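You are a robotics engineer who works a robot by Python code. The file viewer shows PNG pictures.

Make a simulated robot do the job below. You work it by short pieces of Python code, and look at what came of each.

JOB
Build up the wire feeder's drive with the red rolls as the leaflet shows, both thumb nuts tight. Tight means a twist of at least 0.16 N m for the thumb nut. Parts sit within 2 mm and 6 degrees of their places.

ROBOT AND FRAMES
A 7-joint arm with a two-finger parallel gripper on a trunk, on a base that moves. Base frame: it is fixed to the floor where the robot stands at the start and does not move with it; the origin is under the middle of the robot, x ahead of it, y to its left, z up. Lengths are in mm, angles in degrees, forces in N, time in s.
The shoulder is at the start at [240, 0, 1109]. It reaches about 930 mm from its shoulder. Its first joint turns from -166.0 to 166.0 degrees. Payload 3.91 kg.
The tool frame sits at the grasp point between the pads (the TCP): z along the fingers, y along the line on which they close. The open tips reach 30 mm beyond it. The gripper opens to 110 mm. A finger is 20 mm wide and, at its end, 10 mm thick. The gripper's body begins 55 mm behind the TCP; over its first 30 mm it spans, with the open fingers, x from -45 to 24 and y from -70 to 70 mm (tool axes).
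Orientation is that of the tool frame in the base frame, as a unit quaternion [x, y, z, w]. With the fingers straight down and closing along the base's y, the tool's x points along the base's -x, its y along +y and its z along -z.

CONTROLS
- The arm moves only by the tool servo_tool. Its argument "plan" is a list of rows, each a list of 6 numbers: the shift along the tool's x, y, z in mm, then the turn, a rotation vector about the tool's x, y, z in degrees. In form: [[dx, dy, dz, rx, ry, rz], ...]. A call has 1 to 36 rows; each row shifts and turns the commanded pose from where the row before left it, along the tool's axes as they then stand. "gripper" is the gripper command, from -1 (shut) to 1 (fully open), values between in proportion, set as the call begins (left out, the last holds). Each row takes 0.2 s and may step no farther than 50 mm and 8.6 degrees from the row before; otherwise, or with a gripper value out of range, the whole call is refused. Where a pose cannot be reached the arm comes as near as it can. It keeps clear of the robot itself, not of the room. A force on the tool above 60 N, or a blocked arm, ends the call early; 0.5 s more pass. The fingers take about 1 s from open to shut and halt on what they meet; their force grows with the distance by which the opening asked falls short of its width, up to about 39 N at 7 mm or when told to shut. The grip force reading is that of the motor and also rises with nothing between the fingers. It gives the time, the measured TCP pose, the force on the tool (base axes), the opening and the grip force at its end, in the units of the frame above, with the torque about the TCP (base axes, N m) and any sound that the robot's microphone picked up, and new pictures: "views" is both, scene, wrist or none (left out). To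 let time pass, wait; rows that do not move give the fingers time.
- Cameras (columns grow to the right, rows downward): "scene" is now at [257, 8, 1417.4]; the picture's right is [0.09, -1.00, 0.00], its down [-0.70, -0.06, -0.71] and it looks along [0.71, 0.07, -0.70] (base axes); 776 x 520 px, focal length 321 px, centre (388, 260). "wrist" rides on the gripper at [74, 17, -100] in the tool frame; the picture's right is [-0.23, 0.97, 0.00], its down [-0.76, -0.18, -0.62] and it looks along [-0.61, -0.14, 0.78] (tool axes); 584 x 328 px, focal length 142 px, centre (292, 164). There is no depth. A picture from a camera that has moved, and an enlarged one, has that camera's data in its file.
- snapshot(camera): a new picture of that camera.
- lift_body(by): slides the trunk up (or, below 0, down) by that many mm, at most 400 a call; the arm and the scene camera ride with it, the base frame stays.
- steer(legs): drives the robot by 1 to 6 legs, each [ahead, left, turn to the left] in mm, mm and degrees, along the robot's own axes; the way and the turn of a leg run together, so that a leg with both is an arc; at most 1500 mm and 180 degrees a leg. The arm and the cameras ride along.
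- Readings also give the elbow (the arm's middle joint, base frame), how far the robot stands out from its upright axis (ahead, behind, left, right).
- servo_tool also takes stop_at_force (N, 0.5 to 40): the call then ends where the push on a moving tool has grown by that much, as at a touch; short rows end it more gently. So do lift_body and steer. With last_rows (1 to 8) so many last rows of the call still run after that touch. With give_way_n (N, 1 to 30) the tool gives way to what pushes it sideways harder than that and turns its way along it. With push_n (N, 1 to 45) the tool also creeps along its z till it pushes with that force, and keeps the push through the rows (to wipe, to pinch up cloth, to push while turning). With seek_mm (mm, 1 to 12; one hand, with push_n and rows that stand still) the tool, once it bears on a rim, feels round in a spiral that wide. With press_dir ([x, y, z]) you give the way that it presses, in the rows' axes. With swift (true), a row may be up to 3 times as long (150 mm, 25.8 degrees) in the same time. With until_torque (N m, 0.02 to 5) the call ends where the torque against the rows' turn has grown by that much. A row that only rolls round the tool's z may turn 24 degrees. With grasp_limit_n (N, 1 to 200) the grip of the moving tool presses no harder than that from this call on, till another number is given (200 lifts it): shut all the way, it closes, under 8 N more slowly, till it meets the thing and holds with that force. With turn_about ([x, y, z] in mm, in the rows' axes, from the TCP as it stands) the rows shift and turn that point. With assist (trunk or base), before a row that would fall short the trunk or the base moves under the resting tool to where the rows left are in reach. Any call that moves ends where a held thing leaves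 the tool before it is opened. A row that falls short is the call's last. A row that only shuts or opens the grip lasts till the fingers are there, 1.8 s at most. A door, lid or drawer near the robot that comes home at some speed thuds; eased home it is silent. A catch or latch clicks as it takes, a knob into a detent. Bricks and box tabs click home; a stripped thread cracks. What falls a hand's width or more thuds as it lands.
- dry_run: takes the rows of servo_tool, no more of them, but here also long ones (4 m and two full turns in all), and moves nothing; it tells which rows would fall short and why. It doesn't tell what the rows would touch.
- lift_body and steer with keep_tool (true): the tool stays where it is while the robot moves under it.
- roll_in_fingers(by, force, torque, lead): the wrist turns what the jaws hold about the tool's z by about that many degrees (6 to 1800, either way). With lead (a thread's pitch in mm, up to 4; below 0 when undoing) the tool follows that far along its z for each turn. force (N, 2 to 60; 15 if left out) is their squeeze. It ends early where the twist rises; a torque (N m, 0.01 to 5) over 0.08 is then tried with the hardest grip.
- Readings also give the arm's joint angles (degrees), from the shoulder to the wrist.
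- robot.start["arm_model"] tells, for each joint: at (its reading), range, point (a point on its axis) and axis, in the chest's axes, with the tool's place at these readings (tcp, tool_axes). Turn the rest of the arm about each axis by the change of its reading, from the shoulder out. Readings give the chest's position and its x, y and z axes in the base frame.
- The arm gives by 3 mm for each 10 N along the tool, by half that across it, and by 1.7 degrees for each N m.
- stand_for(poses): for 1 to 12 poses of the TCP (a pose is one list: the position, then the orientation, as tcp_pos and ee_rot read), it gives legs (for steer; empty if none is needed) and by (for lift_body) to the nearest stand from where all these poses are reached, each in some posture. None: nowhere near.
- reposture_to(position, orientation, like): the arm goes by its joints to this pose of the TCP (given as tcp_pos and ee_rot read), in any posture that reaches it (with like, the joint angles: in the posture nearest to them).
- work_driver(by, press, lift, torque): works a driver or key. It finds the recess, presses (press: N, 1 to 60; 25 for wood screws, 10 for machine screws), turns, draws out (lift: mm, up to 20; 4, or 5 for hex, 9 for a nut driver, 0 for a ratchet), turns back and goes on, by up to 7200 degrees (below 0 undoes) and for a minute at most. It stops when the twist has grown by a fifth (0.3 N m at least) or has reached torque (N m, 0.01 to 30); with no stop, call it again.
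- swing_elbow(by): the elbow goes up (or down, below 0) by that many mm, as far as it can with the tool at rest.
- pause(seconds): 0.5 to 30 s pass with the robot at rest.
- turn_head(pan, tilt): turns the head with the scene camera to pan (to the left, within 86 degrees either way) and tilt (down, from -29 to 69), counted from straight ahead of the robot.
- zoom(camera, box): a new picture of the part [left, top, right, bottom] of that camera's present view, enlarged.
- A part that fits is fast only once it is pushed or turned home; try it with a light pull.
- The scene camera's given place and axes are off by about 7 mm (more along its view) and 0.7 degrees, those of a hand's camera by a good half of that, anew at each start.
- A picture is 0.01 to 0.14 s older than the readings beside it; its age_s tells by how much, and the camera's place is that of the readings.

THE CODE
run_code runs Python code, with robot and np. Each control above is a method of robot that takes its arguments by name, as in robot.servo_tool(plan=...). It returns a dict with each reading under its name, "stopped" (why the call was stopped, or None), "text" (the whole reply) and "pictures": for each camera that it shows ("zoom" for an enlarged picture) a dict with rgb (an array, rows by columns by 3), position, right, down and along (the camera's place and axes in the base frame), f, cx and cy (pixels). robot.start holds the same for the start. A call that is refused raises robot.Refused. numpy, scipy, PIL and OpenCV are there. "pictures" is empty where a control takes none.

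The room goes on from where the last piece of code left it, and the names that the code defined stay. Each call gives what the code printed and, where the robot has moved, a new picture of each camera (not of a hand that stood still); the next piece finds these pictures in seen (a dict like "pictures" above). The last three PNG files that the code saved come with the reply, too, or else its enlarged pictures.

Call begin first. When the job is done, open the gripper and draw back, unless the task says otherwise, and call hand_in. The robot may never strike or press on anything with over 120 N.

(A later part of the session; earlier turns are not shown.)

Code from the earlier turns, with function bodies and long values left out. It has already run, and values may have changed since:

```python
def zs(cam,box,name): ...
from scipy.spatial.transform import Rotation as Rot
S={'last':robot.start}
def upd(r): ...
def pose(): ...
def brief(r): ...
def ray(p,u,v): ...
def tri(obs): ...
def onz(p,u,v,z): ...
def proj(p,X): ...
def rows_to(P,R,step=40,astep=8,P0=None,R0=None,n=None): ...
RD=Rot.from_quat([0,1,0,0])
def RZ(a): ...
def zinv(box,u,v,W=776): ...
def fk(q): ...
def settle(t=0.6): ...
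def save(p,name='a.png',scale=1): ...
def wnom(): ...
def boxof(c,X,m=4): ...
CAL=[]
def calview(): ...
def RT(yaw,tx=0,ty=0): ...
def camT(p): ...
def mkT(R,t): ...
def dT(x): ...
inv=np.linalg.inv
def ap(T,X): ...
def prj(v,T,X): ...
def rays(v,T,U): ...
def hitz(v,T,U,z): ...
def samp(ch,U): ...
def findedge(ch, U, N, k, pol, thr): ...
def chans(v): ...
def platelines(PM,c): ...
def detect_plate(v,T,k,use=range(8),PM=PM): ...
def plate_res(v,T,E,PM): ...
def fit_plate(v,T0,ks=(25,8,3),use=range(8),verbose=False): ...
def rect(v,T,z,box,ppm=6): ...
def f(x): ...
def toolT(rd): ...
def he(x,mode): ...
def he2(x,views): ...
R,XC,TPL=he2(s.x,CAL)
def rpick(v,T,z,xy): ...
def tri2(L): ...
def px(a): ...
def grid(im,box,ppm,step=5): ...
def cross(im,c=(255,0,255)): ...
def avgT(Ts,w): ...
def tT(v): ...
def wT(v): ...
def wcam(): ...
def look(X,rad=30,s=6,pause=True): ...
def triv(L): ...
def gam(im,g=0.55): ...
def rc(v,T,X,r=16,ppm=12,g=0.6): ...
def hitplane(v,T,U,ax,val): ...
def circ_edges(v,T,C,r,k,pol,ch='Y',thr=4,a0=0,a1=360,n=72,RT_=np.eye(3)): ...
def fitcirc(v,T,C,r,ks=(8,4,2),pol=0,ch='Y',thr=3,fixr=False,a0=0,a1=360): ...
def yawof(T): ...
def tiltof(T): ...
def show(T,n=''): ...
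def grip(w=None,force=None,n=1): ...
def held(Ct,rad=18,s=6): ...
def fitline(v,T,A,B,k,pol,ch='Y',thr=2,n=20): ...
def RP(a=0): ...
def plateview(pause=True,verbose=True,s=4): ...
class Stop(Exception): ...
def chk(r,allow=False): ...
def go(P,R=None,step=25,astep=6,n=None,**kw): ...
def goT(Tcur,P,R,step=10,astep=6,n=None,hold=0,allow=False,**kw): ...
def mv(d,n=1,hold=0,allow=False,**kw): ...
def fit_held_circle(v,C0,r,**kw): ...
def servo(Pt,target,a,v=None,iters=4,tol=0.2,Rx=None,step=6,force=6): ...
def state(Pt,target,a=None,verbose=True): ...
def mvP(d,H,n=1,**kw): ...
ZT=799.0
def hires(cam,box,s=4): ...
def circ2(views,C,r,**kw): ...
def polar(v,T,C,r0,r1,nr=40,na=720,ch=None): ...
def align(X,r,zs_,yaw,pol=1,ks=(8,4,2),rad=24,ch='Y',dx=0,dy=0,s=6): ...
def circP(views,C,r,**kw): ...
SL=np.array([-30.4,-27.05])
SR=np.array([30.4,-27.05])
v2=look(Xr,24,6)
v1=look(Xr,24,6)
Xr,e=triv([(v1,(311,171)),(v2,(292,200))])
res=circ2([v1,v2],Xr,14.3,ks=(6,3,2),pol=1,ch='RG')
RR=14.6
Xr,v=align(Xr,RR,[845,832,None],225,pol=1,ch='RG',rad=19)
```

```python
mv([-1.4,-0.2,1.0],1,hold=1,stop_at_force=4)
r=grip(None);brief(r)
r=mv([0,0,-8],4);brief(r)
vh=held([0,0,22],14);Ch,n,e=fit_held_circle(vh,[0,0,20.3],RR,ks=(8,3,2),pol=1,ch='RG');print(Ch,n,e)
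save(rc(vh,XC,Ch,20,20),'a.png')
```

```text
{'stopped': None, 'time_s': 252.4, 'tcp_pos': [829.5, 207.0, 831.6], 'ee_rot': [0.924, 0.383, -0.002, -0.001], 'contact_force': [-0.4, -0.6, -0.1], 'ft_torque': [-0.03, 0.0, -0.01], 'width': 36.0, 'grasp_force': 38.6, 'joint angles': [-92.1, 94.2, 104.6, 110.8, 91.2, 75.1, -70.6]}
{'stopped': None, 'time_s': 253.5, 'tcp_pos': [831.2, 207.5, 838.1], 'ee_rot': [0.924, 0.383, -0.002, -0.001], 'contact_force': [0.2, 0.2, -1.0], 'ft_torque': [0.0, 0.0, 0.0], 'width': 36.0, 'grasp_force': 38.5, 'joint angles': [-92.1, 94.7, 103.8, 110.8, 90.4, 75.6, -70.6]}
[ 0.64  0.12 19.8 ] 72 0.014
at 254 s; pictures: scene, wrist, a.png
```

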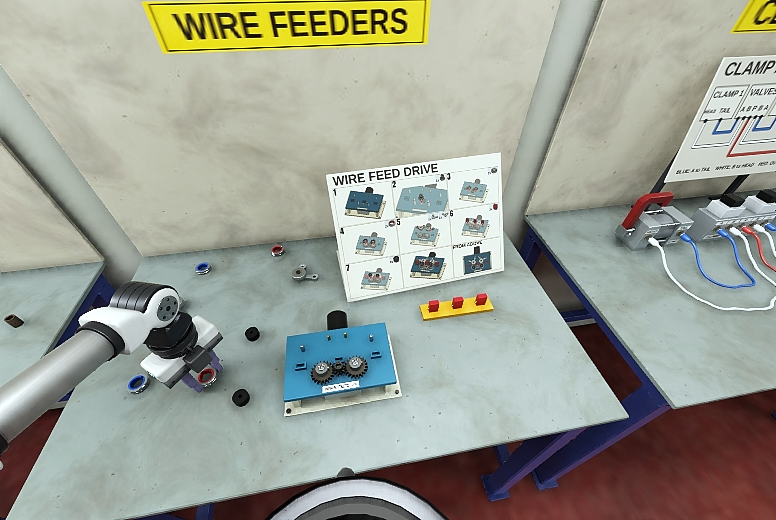

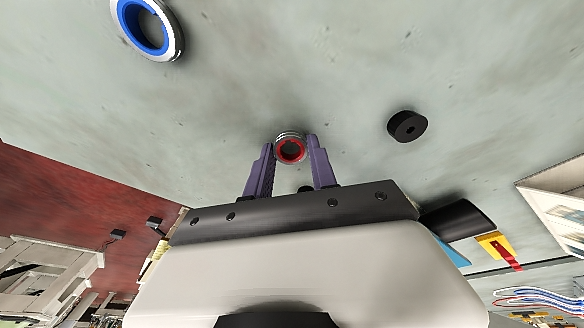

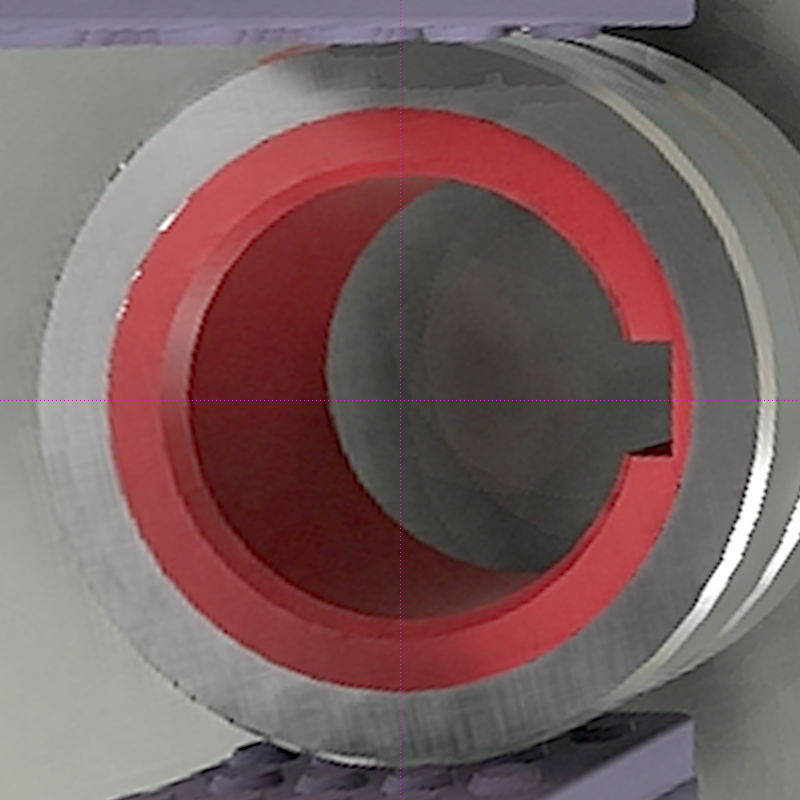

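```python
P,_=pose()
go([P[0],P[1],960],RZ(225),step=10)
go([800,120,960],RZ(150),step=15,astep=4)
go(ap(TPL,[*SL,92]),RZ(-6.26+91),step=15,astep=4)
brief(S['last'])
v=plateview();CAL.append(v)
vh=held([0,0,22],14);Ch,n,e=fit_held_circle(vh,Ch,RR,ks=(3,2),pol=1,ch='RG');print(Ch,n,e)
vv=CAL[-2];ims=[]
for s_ in(SL,SR):
    c=fitcirc(vv,vv['T'],[*s_,22],10.7,ks=(4,2))[0]
    im=gam(np.roll(polar(vv,vv['T'],[c[0],c[1],9.5],9,24,150,1440),360,1));im[::3,360]=(255,0,255);im[::3,720]=(255,0,255);im[::3,1080]=(255,0,255);ims.append(im)
save(np.vstack(ims),'a.png')
```

```text
{'stopped': None, 'time_s': 265.1, 'tcp_pos': [749.9, -14.7, 953.6], 'ee_rot': [-0.676, 0.737, 0.0, 0.002], 'contact_force': [-0.1, -0.2, -0.5], 'ft_torque': [-0.02, -0.02, -0.01], 'width': 36.0, 'grasp_force': 39.1, 'joint angles': [-80.6, 97.9, 83.6, 139.2, 80.1, 88.2, 28.9]}
[9, 3, 41, 45, 6, 6, 18, 18] med res 0.06
hand in plate [-31.61 -26.52  92.65] yaw -178.51 tilt [-0.01  0.22]
  vs readings [0.24 0.32 0.07]
[ 0.52  0.07 19.99] 72 0.016
at 266 s; pictures: scene, wrist, a.png
```

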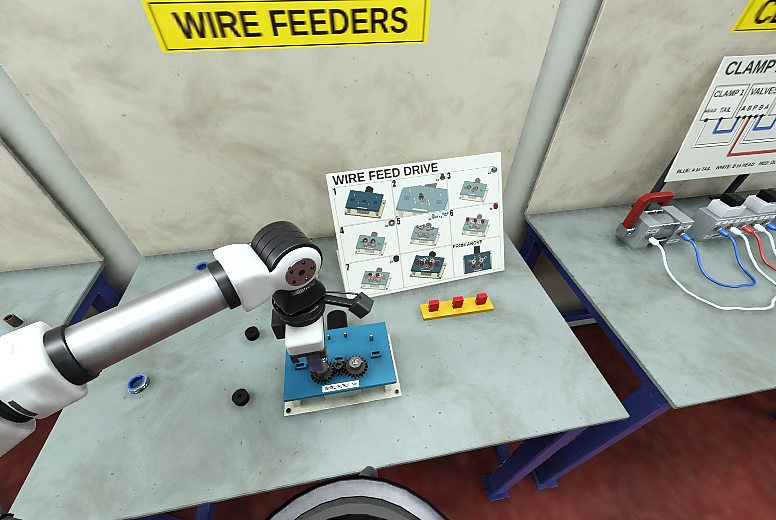

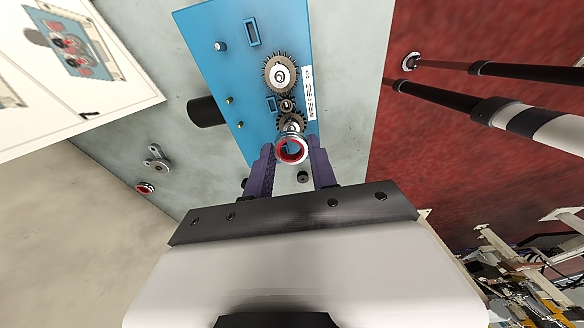

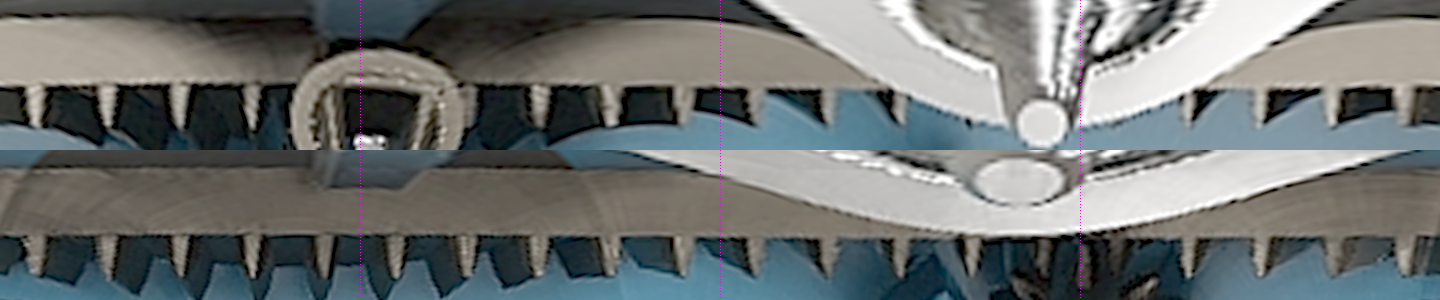

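```python
aR=90.3;Pt=np.array([0.55,0.1,31.9]);GL=np.array([-30.25,-27.2]);GR=np.array([30.3,-26.9])
v=servo(Pt,[*GL,38],aR,v,iters=1,tol=0.7)
v=servo(Pt,[*GL,25.5],aR,v,iters=3,tol=0.35,step=2.5)
print([len(e) for e in v['E']])
save(rc(v,v['T'],[*GL,22],30,14),'a.png')
```

```text
err [-0.81  0.72 22.75] ang [0.22 0.   1.19] n 146
err [ 0.88 -0.27 -0.26] ang [ 0.04  0.02 -0.32] n 156
err [ 0.88 -0.27 12.24] ang [ 0.04  0.02 -0.32] n 156
err [-1.26 -0.12 -0.1 ] ang [-0.46  0.11  0.18] n 146
err [-0.09  0.64 -0.3 ] ang [ 0.07  0.02 -0.31] n 149
err [ 0.29  0.6  -0.09] ang [ 0.11 -0.05  0.2 ] n 147
[4, 14, 42, 39, 6, 6, 18, 18]
at 273 s; pictures: scene, wrist, a.png
```

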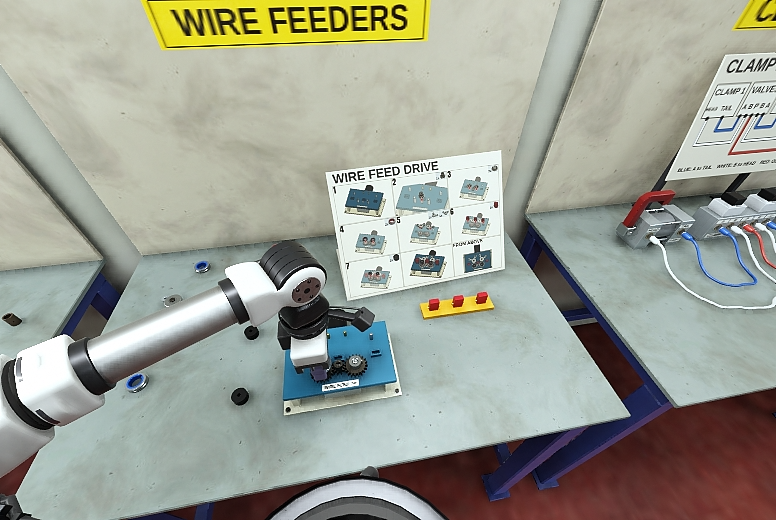

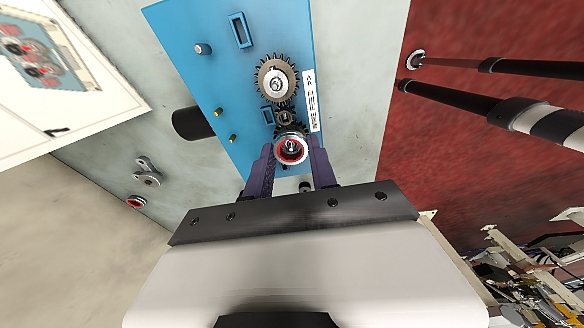

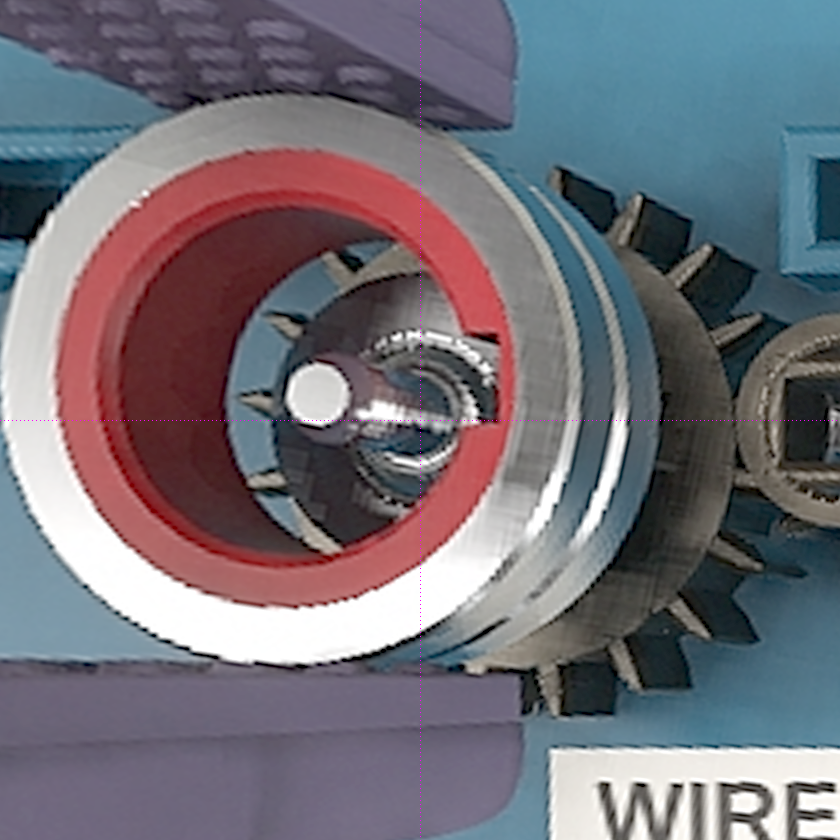

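```python
r=mvP([-0.2,-0.5,-2],v['H'],2,stop_at_force=6)
r=mvP([0,0,-16],v['H'],14,allow=True,stop_at_force=7);print(r['stopped']);brief(r)
v=state(Pt,None);save(rc(v,v['T'],[*GL,22],30,14),'a.png')
```

```text
None
{'stopped': None, 'time_s': 276.9, 'tcp_pos': [748.6, -15.9, 902.9], 'ee_rot': [-0.67, 0.742, 0.0, 0.0], 'contact_force': [1.4, -0.3, 2.1], 'ft_torque': [-0.01, 0.02, -0.02], 'width': 36.0, 'grasp_force': 39.4, 'joint angles': [-79.9, 94.7, 91.6, 139.9, 88.2, 85.4, 28.8]}
part at [-30.53 -27.71   9.57] yaw -269.5 tilt [-0.01 -0.01] F(plate) [-0.2  0.6  1.9] tq [0.01, 0.01, 0.01] w 36.0
at 278 s; pictures: scene, wrist, a.png
```

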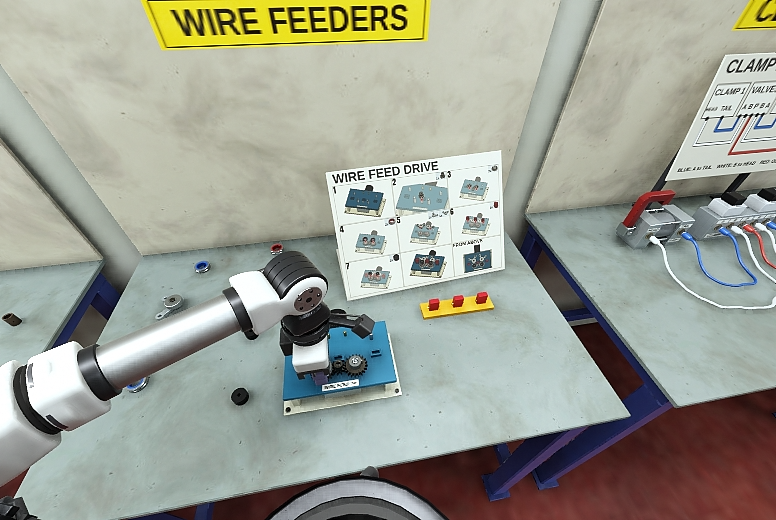

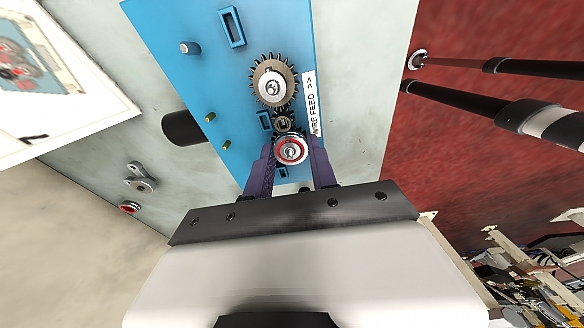

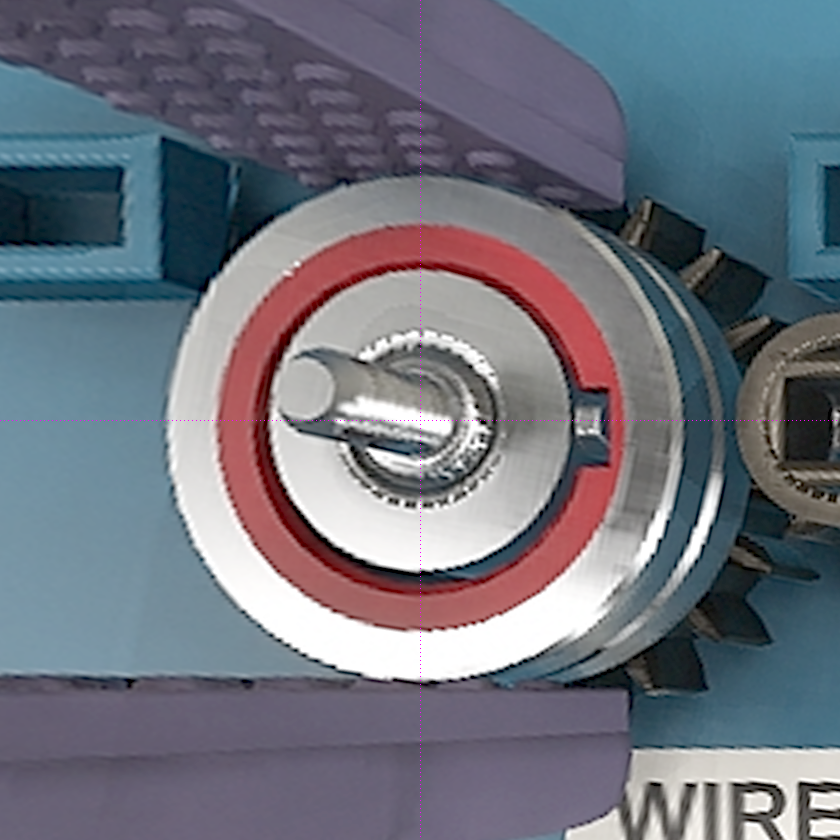

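```python
grip(45);settle(0.5)
mv([0,0,-55],10,stop_at_force=6)
grip(60)
v=plateview();CAL.append(v)
print(fitcirc(v,v['T'],[*GL,22],RR,ks=(6,3,2),pol=1,ch='RG'))
def RW(yaw,tilt): return Rot.from_euler('z',yaw,degrees=True)*Rot.from_euler('y',-tilt,degrees=True)*RD
go([880,80,970],RZ(20))
print(robot.dry_run(plan=rows_to([1080,70,920],RW(-7,20)))['text'])
go([1080,70,920],RW(-7,20));brief(S['last'])
v1=look([1180,50,805],45,4);save(v1,'a.png')
```

```text
[16, 27, 37, 41, 6, 6, 18, 18] med res 0.06
hand in plate [-29.47 -27.83  94.96] yaw -179.53 tilt [0.21 0.02]
  vs readings [-0.43  0.07 -0.37]
(array([-30.17666529, -27.76324927,  22.        ]), np.float64(14.474716950118777), 72, 0.021098855409224626)
every row is in reach
{'stopped': None, 'time_s': 287.7, 'tcp_pos': [1080.6, 70.1, 920.3], 'ee_rot': [0.061, 0.982, -0.009, 0.177], 'contact_force': [-0.5, -0.5, 1.0], 'ft_torque': [-0.02, -0.03, 0.05], 'width': 60.1, 'grasp_force': 0.1, 'joint angles': [-59.9, 88.8, 87.1, 83.9, 100.2, 74.2, 155.0]}
at 288 s; pictures: scene, wrist, a.png
```

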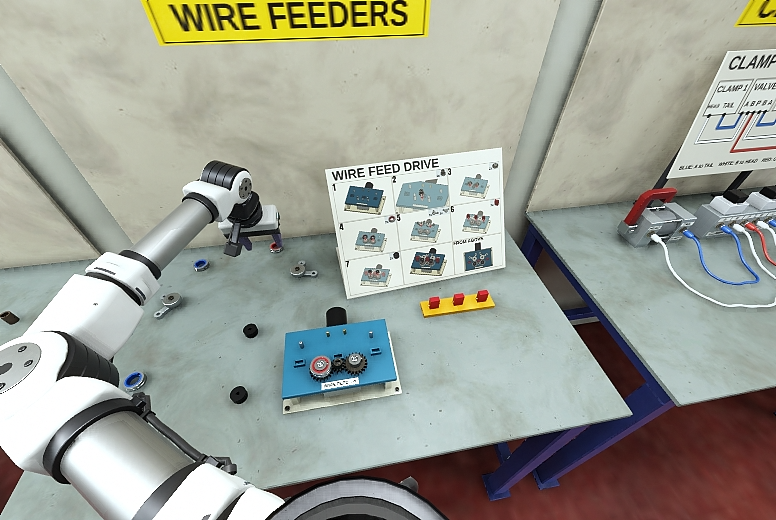

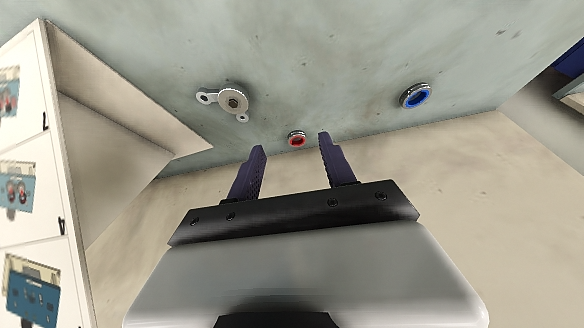

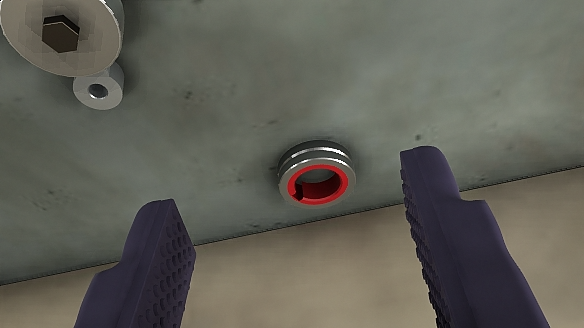

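```python
RR=14.53
print('edge',hitz(v1,v1['W'],[[0,285],[290,227],[584,166]],ZT))
Xr=hitz(v1,v1['W'],[317,185],811);Xr,rr,n,e=fitcirc(v1,v1['W'],Xr,RR,ks=(5,2),pol=1,ch='RG');print(Xr,rr,n,e)
w=seen['wrist'];print('stand',hitz(w,v1['W'],[[213,147],[47,19],[499,108]],ZT))
save(rc(v1,v1['W'],Xr,21,12),'a.png')
```

```text
edge [[1201.181226   -150.690167    799.        ]
 [1221.97935646   30.55314946  799.        ]
 [1238.21163533  188.57450598  799.        ]]
[1180.29136756   58.52470618  811.        ] 14.738473849749676 72 0.034551953868753316
stand [[1139.12176687 -105.90472656  799.        ]
 [ 945.17335528  -98.09765261  799.        ]
 [1260.87819655  423.53995501  799.        ]]
at 288 s; pictures: a.png
```

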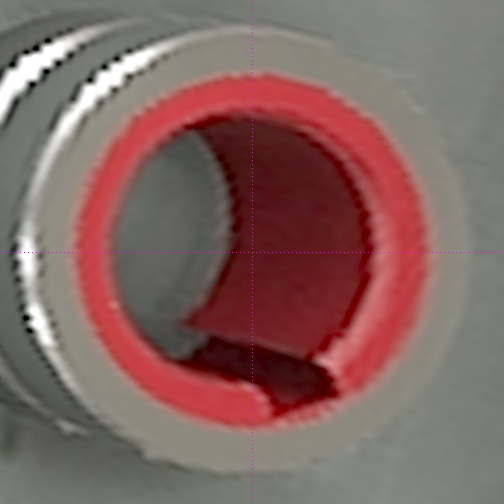

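```python
Rw=RW(-3,26);Ct=np.array([0.,0,24.0])
goal=Xr-Rw.apply(Ct);print(goal,'lowest corner',(goal+Rw.apply([10,0,30.5]))[2]-ZT)
print(robot.dry_run(plan=rows_to(goal,Rw))['text'])
go(goal+[-25,0,45],Rw,step=12,astep=3,gripper=50/55-1,stop_at_force=5)
v=look(Xr,19);C,rr,n,e=fitcirc(v,v['W'],Xr,RR,ks=(10,4,2),pol=1,ch='RG');print(C,rr,n,e);Xr=C
goT(tT(v),Xr-Rw.apply(Ct)+[-3,0,20],Rw,step=5,stop_at_force=4)
v=look(Xr,19);C,rr,n,e=fitcirc(v,v['W'],Xr,RR,ks=(10,4,2),pol=1,ch='RG');print(C,rr,n,e);Xr=C
brief(S['last']);save(gam(v['rgb']),'a.png')
p=zs('scene',[200,170,330,270],'b.png')
```

```text
[1169.78487858   59.07532794  832.57105711] lowest corner 1.774127231164698
every row is in reach
[1177.76184885   59.86126256  811.        ] 14.56992188964594 72 0.013604191913790586
[1177.53571913   60.55394308  811.        ] 14.551201363588113 72 0.014898553206437626
{'stopped': None, 'time_s': 294.9, 'tcp_pos': [1164.8, 60.3, 852.5], 'ee_rot': [0.027, 0.974, -0.006, 0.224], 'contact_force': [0.3, -0.6, -0.4], 'ft_torque': [0.01, 0.03, 0.02], 'width': 50.0, 'grasp_force': 0.1, 'joint angles': [-47.6, 83.5, 90.0, 63.6, 105.6, 62.9, 157.3]}
at 295 s; pictures: scene, wrist, a.png, b.png
```

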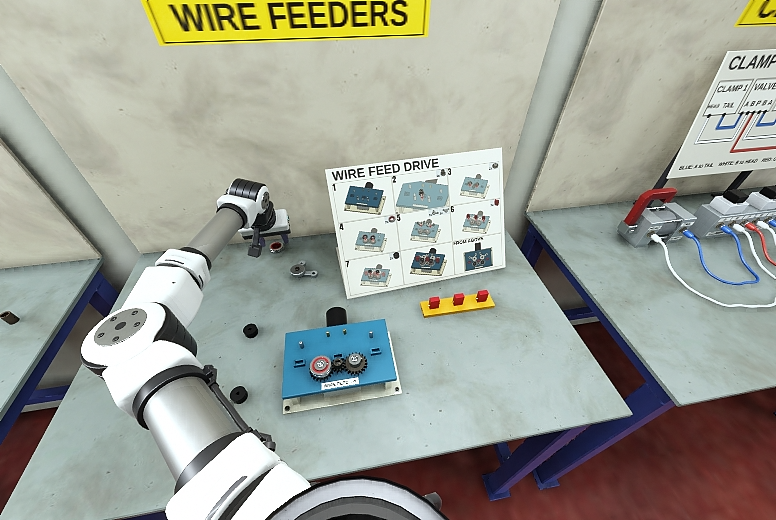

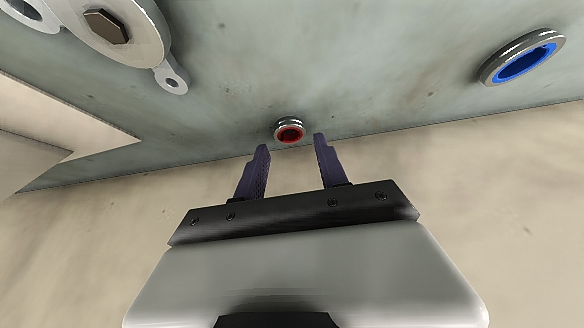

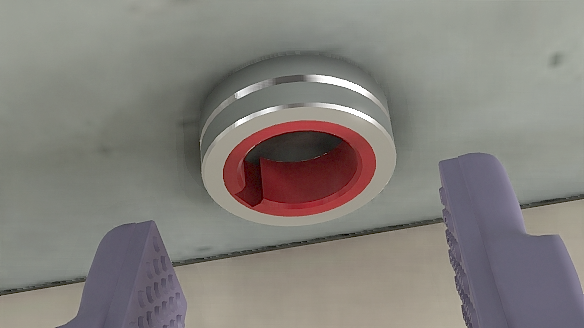

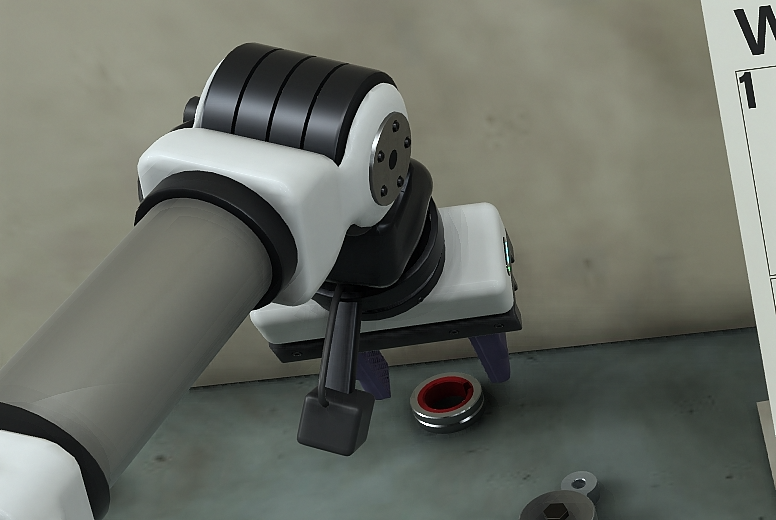

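```python
r=goT(tT(v),Xr-Rw.apply(Ct)+[0,0,0.3],Rw,step=3,stop_at_force=4,allow=True);print(r['stopped'])
v=look(Xr,19);C,rr,n,e=fitcirc(v,v['W'],Xr,RR,ks=(10,4,2),pol=1,ch='RG');o=v['W'][:3,3];C2=o+(C-o)*RR/rr;print(C,rr,n,e,'in tool',ap(inv(tT(v)),C),ap(inv(tT(v)),C2))
brief(S['last']);save(gam(v['rgb']),'a.png')
```

```text
None
[1178.63134097   58.9400079   811.        ] 14.628979503012099 72 0.013978746998967395 in tool [-0.80372515  0.18021152 25.10591242] [-0.25709897  0.31044132 24.23760468]
{'stopped': None, 'time_s': 297.4, 'tcp_pos': [1166.9, 59.1, 833.2], 'ee_rot': [0.027, 0.974, -0.006, 0.224], 'contact_force': [-0.1, -0.2, -0.2], 'ft_torque': [-0.01, 0.02, 0.0], 'width': 50.0, 'grasp_force': 0.2, 'joint angles': [-46.9, 82.0, 90.9, 62.1, 106.2, 61.2, 157.8]}
at 297 s; pictures: scene, wrist, a.png
```

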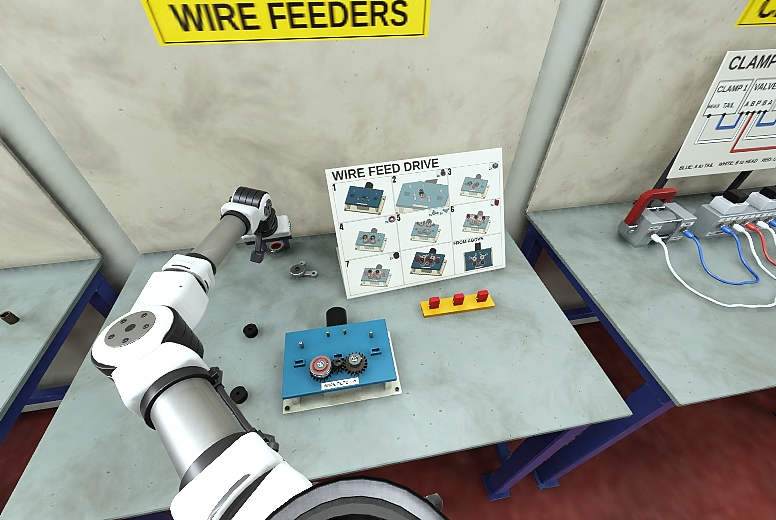

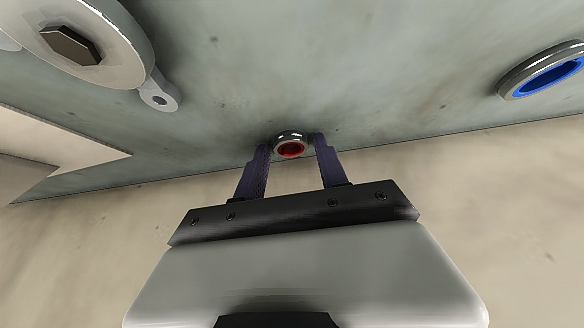

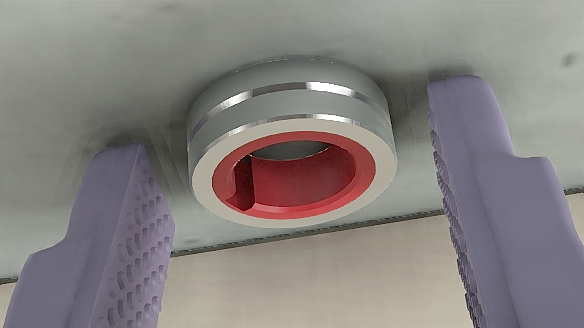

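```python
def mvW(d,n=1,**kw):
    P,R=pose();return mv(R.inv().apply(d),n,**kw)
mvW([0,0,-0.7],1,stop_at_force=3,allow=True)
r=grip(None);brief(r)
zg=pose()[0][2]
r=mvW([-2,0,10],5);brief(r)
vh=held([0,0,24],14);save(gam(vh['rgb']),'a.png')
```

```text
{'stopped': None, 'time_s': 299.1, 'tcp_pos': [1166.9, 59.1, 832.6], 'ee_rot': [0.026, 0.974, -0.006, 0.224], 'contact_force': [0.0, 1.4, 0.0], 'ft_torque': [-0.01, 0.0, 0.01], 'width': 35.6, 'grasp_force': 38.8, 'joint angles': [-46.9, 82.0, 90.9, 62.0, 106.2, 61.2, 157.8]}
{'stopped': None, 'time_s': 300.5, 'tcp_pos': [1165.8, 58.6, 840.7], 'ee_rot': [0.026, 0.974, -0.006, 0.224], 'contact_force': [0.3, -0.4, -0.6], 'ft_torque': [-0.04, 0.04, -0.01], 'width': 35.6, 'grasp_force': 38.8, 'joint angles': [-47.2, 82.8, 90.6, 62.8, 105.9, 61.9, 157.4]}
at 301 s; pictures: scene, wrist, a.png
```

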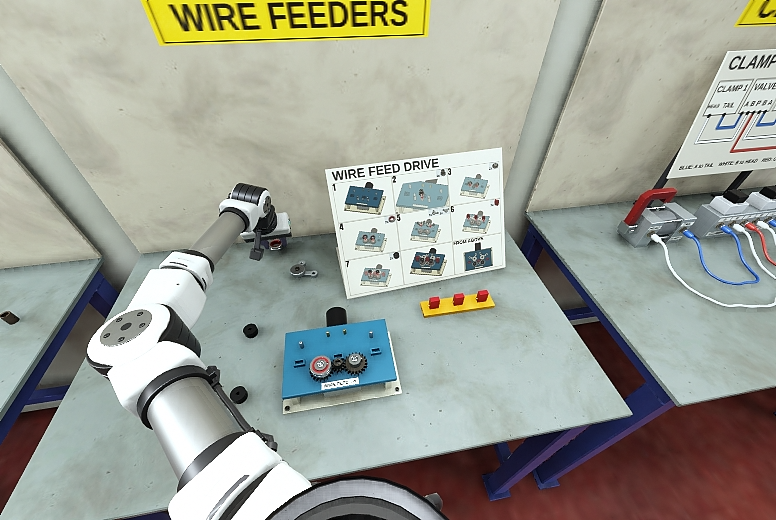

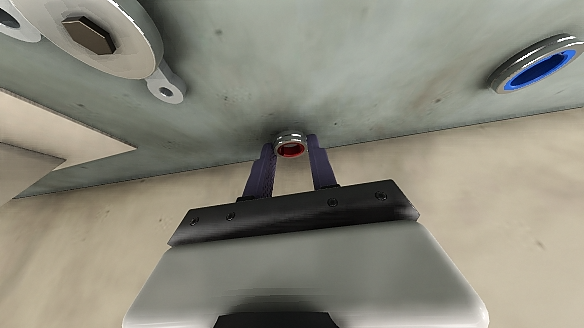

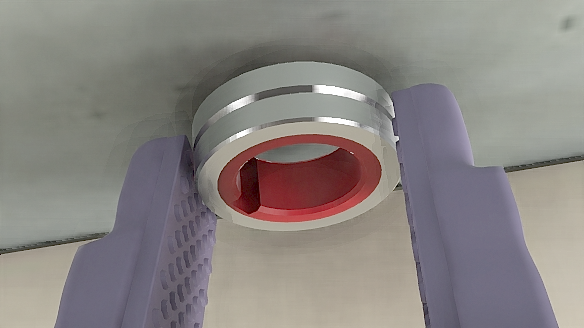

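```python
Rw2=RW(12,26)
print(robot.dry_run(plan=rows_to([1010,170,846],Rw2))['text'])
go([1130,110,848],RW(2,26),step=8,astep=3,stop_at_force=5)
go([1010,170,846],Rw2,step=10,astep=3,stop_at_force=5);brief(S['last'])
r=mvW([0,0,-16],12,stop_at_force=3,allow=True);print(r['stopped']);brief(r)
vh=held([0,0,24],14);save(gam(vh['rgb']),'a.png')
```

```text
every row is in reach
{'stopped': None, 'time_s': 309.9, 'tcp_pos': [1009.9, 168.9, 848.7], 'ee_rot': [-0.102, 0.969, 0.024, 0.223], 'contact_force': [0.9, 0.0, -0.1], 'ft_torque': [0.02, 0.05, -0.01], 'width': 35.5, 'grasp_force': 39.2, 'joint angles': [-77.3, 83.1, 94.2, 98.5, 115.5, 67.7, 135.1]}
None
{'stopped': None, 'time_s': 312.7, 'tcp_pos': [1009.0, 169.1, 833.1], 'ee_rot': [-0.102, 0.969, 0.024, 0.223], 'contact_force': [0.7, -0.2, -0.5], 'ft_torque': [0.0, 0.05, -0.02], 'width': 35.5, 'grasp_force': 38.8, 'joint angles': [-77.4, 82.1, 95.6, 98.3, 116.8, 66.6, 134.7]}
at 313 s; pictures: scene, wrist, a.png
```

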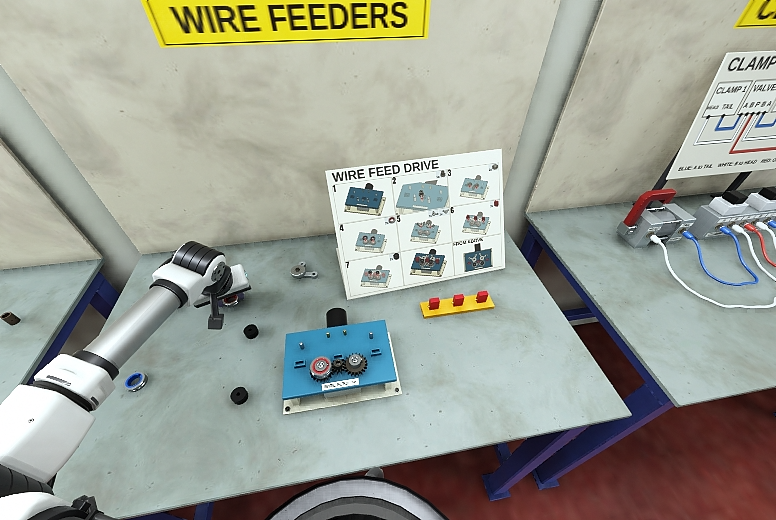

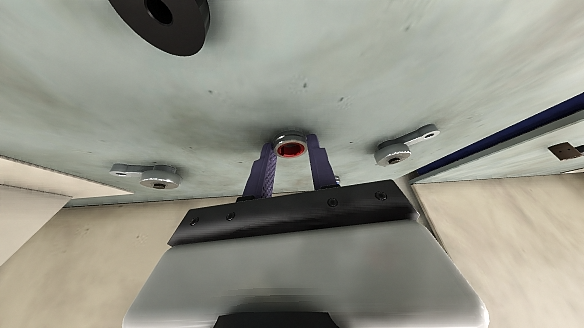

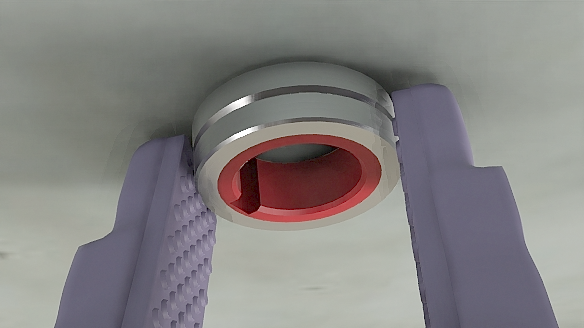

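```python
r=mvW([0,0,-3],6,stop_at_force=2.5,allow=True);print(r['stopped']);brief(r)
Xr=ap(toolT(S['last']),[0,0,24]);Xr[2]=811
grip(50);settle(0.5)
mvW([-5,0,45],6,stop_at_force=5)
yg=108.5+15
go([Xr[0],Xr[1],875],RZ(yg),step=10)
v=look(Xr,19);Xr,rr,n,e=fitcirc(v,v['W'],Xr,RR,ks=(14,5,2),pol=1,ch='RG');print(Xr,rr,n,e)
save(rc(v,v['W'],Xr,20,20),'a.png')
```

```text
stopped in row 5: the force on the tool changed by as much as was asked; the commanded pose now lies on the row's line, as far along as the tool got
{'stopped': "stopped in row 5: the force on the tool changed by as much as was asked; the commanded pose now lies on the row's line, as far along as the tool got", 'time_s': 314.7, 'tcp_pos': [1008.2, 170.0, 831.7], 'ee_rot': [-0.102, 0.969, 0.024, 0.223], 'contact_force': [-0.9, 0.1, 0.2], 'ft_torque': [0.02, -0.02, 0.02], 'width': 35.5, 'grasp_force': 39.3, 'joint angles': [-77.5, 82.1, 95.7, 98.2, 116.8, 66.4, 134.9]}
[1019.35642382  172.43522958  811.        ] 14.484931886313804 72 0.01760415127330539
at 323 s; pictures: scene, wrist, a.png
```

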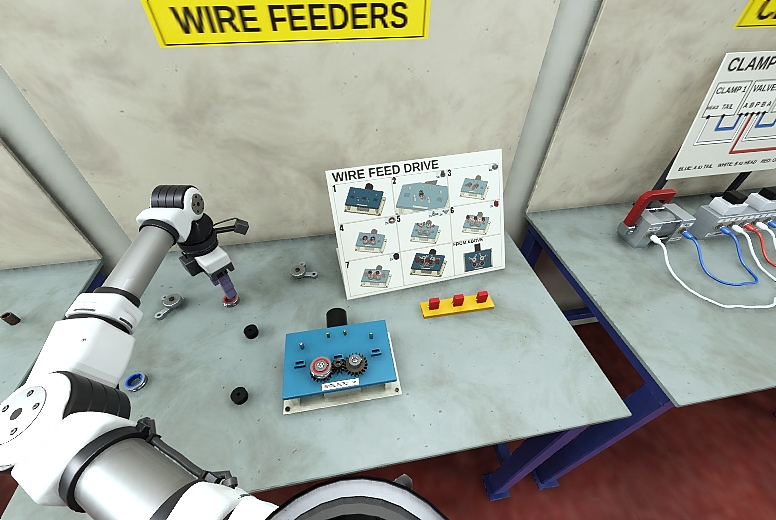

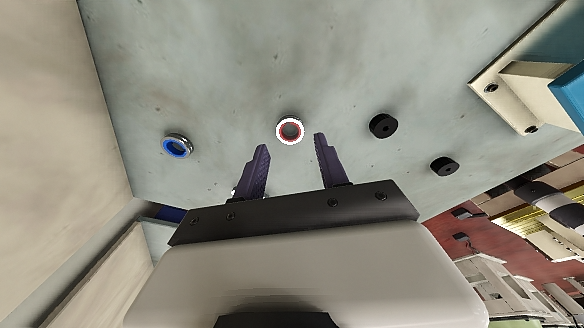

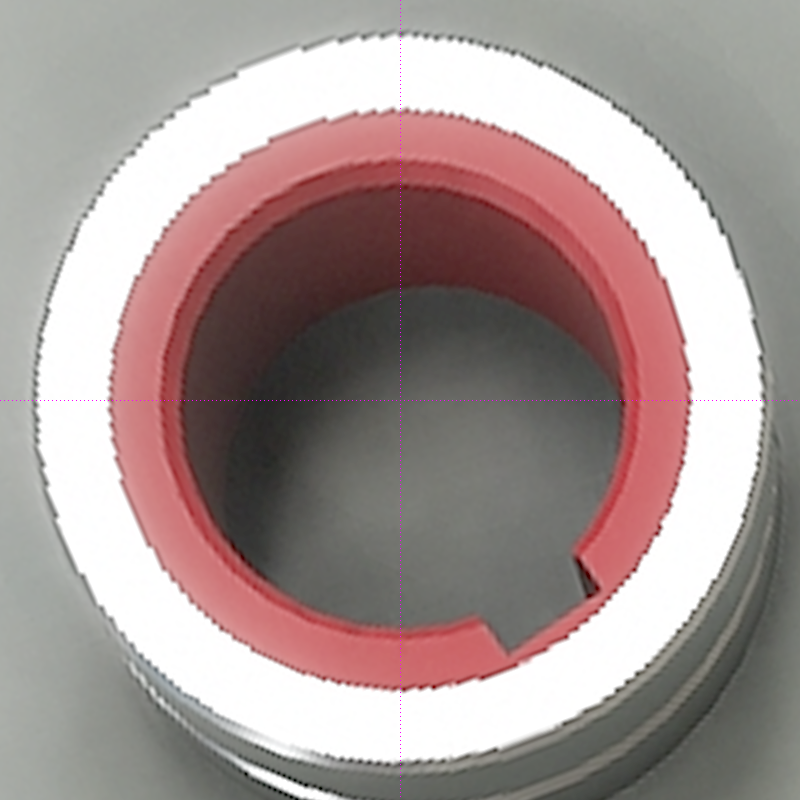

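```python
yg=124.5
Xr,v=align(Xr,RR,[846,832,None],yg,pol=1,ch='RG',rad=19)
Ct=ap(inv(tT(v)),Xr)
mv([Ct[0]*0.7,Ct[1]*0.7,max(0,Ct[2]-20.3)],1,hold=1,stop_at_force=4)
r=grip(None);brief(r)
r=mv([0,0,-8],4);brief(r)
vh=held([0,0,22],14);Ch,n,e=fit_held_circle(vh,[0,0,20.3],RR,ks=(8,3,2),pol=1,ch='RG');print(Ch,n,e)
save(rc(vh,XC,Ch,20,20),'a.png')
```

```text
C [1019.37  172.46  811.  ] r 14.48 72 0.018 in tool [ 0.15 -1.01 65.64]
C [1018.94  173.    811.  ] r 14.565 72 0.015 in tool [-0.58 -0.45 35.75]
C [1018.91  172.19  811.  ] r 14.497 72 0.018 in tool [-0.47  0.2  20.91]
{'stopped': None, 'time_s': 329.8, 'tcp_pos': [1020.0, 170.2, 830.5], 'ee_rot': [0.885, -0.466, 0.002, 0.0], 'contact_force': [0.8, -0.4, 0.1], 'ft_torque': [-0.02, -0.03, 0.01], 'width': 36.0, 'grasp_force': 39.1, 'joint angles': [-62.9, 76.8, 82.5, 73.3, 104.8, 92.8, 39.5]}
{'stopped': None, 'time_s': 330.9, 'tcp_pos': [1019.4, 171.7, 838.2], 'ee_rot': [0.885, -0.466, 0.002, 0.0], 'contact_force': [0.1, 0.1, -0.6], 'ft_torque': [0.01, -0.01, -0.01], 'width': 36.0, 'grasp_force': 38.8, 'joint angles': [-62.9, 77.3, 82.2, 73.4, 104.4, 93.3, 39.4]}
[-0.3   0.16 19.9 ] 72 0.025
at 332 s; pictures: scene, wrist, a.png
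```

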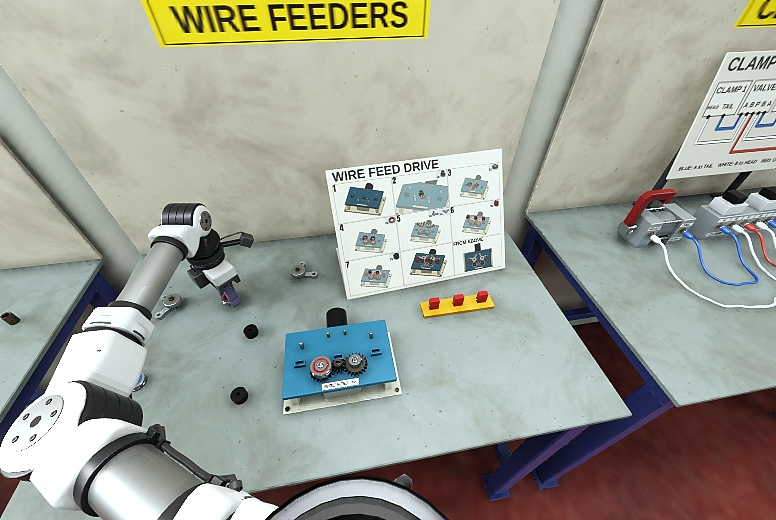

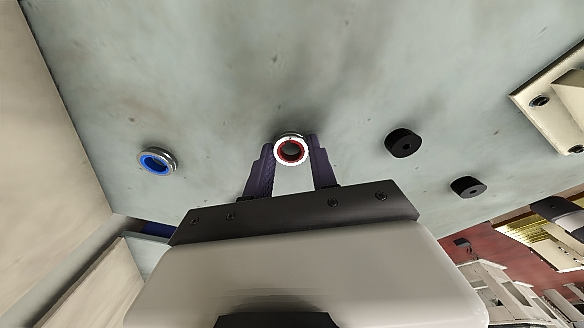

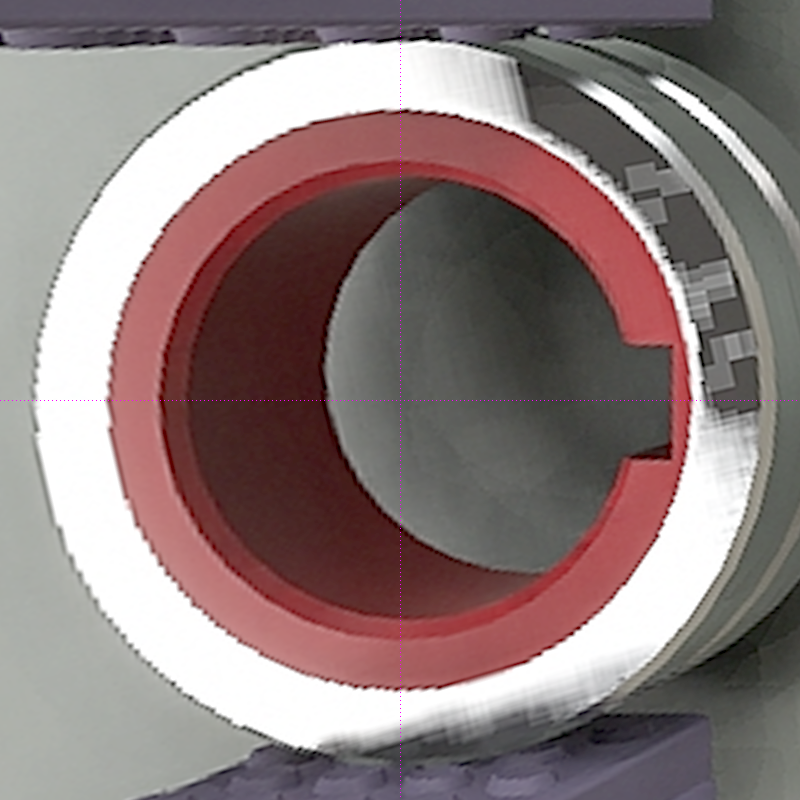

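```python
aR=89.5
P,_=pose()
go([P[0],P[1],960],RZ(yg),step=10)
go([860,100,960],RZ(105),step=15,astep=4)
go(ap(TPL,[*SR,85]),RZ(-6.26+aR),step=15,astep=4)
brief(S['last'])
v=plateview();CAL.append(v)
vh=held([0,0,22],14);Ch,n,e=fit_held_circle(vh,Ch,RR,ks=(3,2),pol=1,ch='RG');print(Ch,n,e)
assert abs(Ch[2]-19.8)<1
Pt=np.array([Ch[0],Ch[1],Ch[2]+12])
v=servo(Pt,[*GR,38],aR,v,iters=1,tol=0.7)
v=servo(Pt,[*GR,25.5],aR,v,iters=2,tol=0.5,step=2.5)
print([len(e) for e in v['E']])
save(rc(v,v['T'],[*GR,22],30,14),'a.png')
```

```text
{'stopped': None, 'time_s': 340.8, 'tcp_pos': [743.7, -73.0, 945.6], 'ee_rot': [-0.663, 0.749, 0.0, -0.001], 'contact_force': [-0.3, -0.5, -0.3], 'ft_torque': [0.05, 0.01, -0.01], 'width': 36.0, 'grasp_force': 39.0, 'joint angles': [-69.2, 88.0, 81.6, 140.1, 84.8, 96.8, 18.7]}
[33, 18, 23, 34, 6, 0, 7, 11] med res 0.05
hand in plate [ 26.28 -27.21  85.2 ] yaw 179.26 tilt [0.05 0.02]
  vs readings [-0.17 -0.15  0.71]
[ 0.07  0.23 19.32] 72 0.018
err [-3.92 -0.53 15.88] ang [ 0.02 -0.05 -0.24] n 132
err [-0.23  1.35  0.58] ang [ 0.04 -0.13 -0.27] n 103
err [-0.23  1.35 13.08] ang [ 0.04 -0.13 -0.27] n 103
err [ 1.88 -0.39  0.65] ang [-0.22 -0.13  0.26] n 87
err [-0.69 -0.01  0.2 ] ang [-0.04 -0.17  0.23] n 98
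[33, 0, 21, 28, 6, 0, 2, 8]
at 347 s; pictures: scene, wrist, a.png
```

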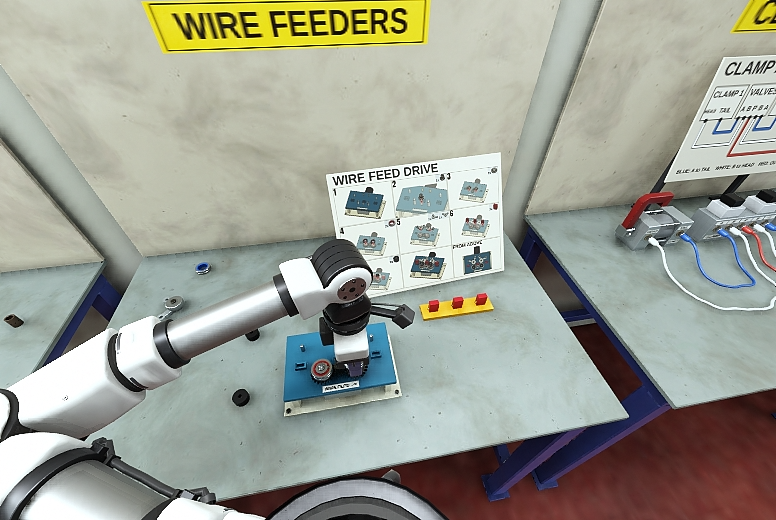

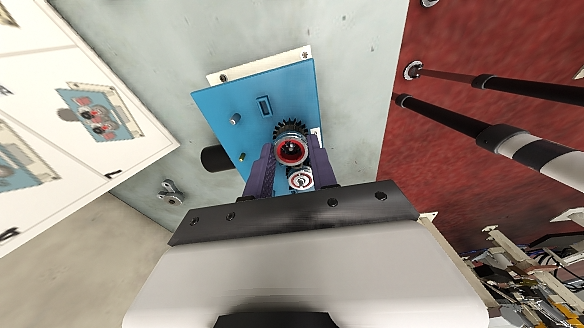

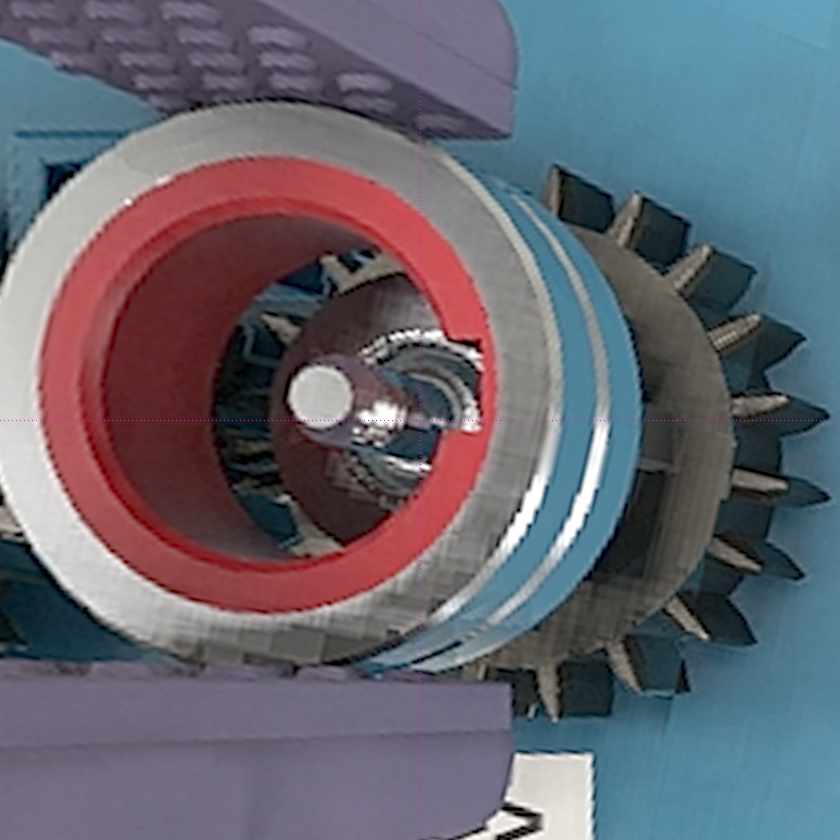

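```python
r=mvP([0.5,0,-2],v['H'],2,stop_at_force=6)
r=mvP([0,0,-16],v['H'],14,allow=True,stop_at_force=7);print(r['stopped']);brief(r)
v=state(Pt,None);save(rc(v,v['T'],[*GR,22],30,14),'a.png')
```

```text
None
{'stopped': None, 'time_s': 350.8, 'tcp_pos': [743.2, -76.8, 901.8], 'ee_rot': [-0.665, 0.747, 0.0, 0.0], 'contact_force': [-1.5, -1.7, 3.5], 'ft_torque': [-0.12, 0.05, 0.0], 'width': 36.0, 'grasp_force': 38.9, 'joint angles': [-69.0, 85.7, 89.3, 140.4, 92.3, 93.8, 18.2]}
part at [ 30.36 -26.33  10.75] yaw 89.68 tilt [ 0.04 -0.12] F(plate) [ 2.4 -1.5  2.8] tq [-0.1, 0.03, 0.03] w 36.0
at 351 s; pictures: scene, wrist, a.png
```

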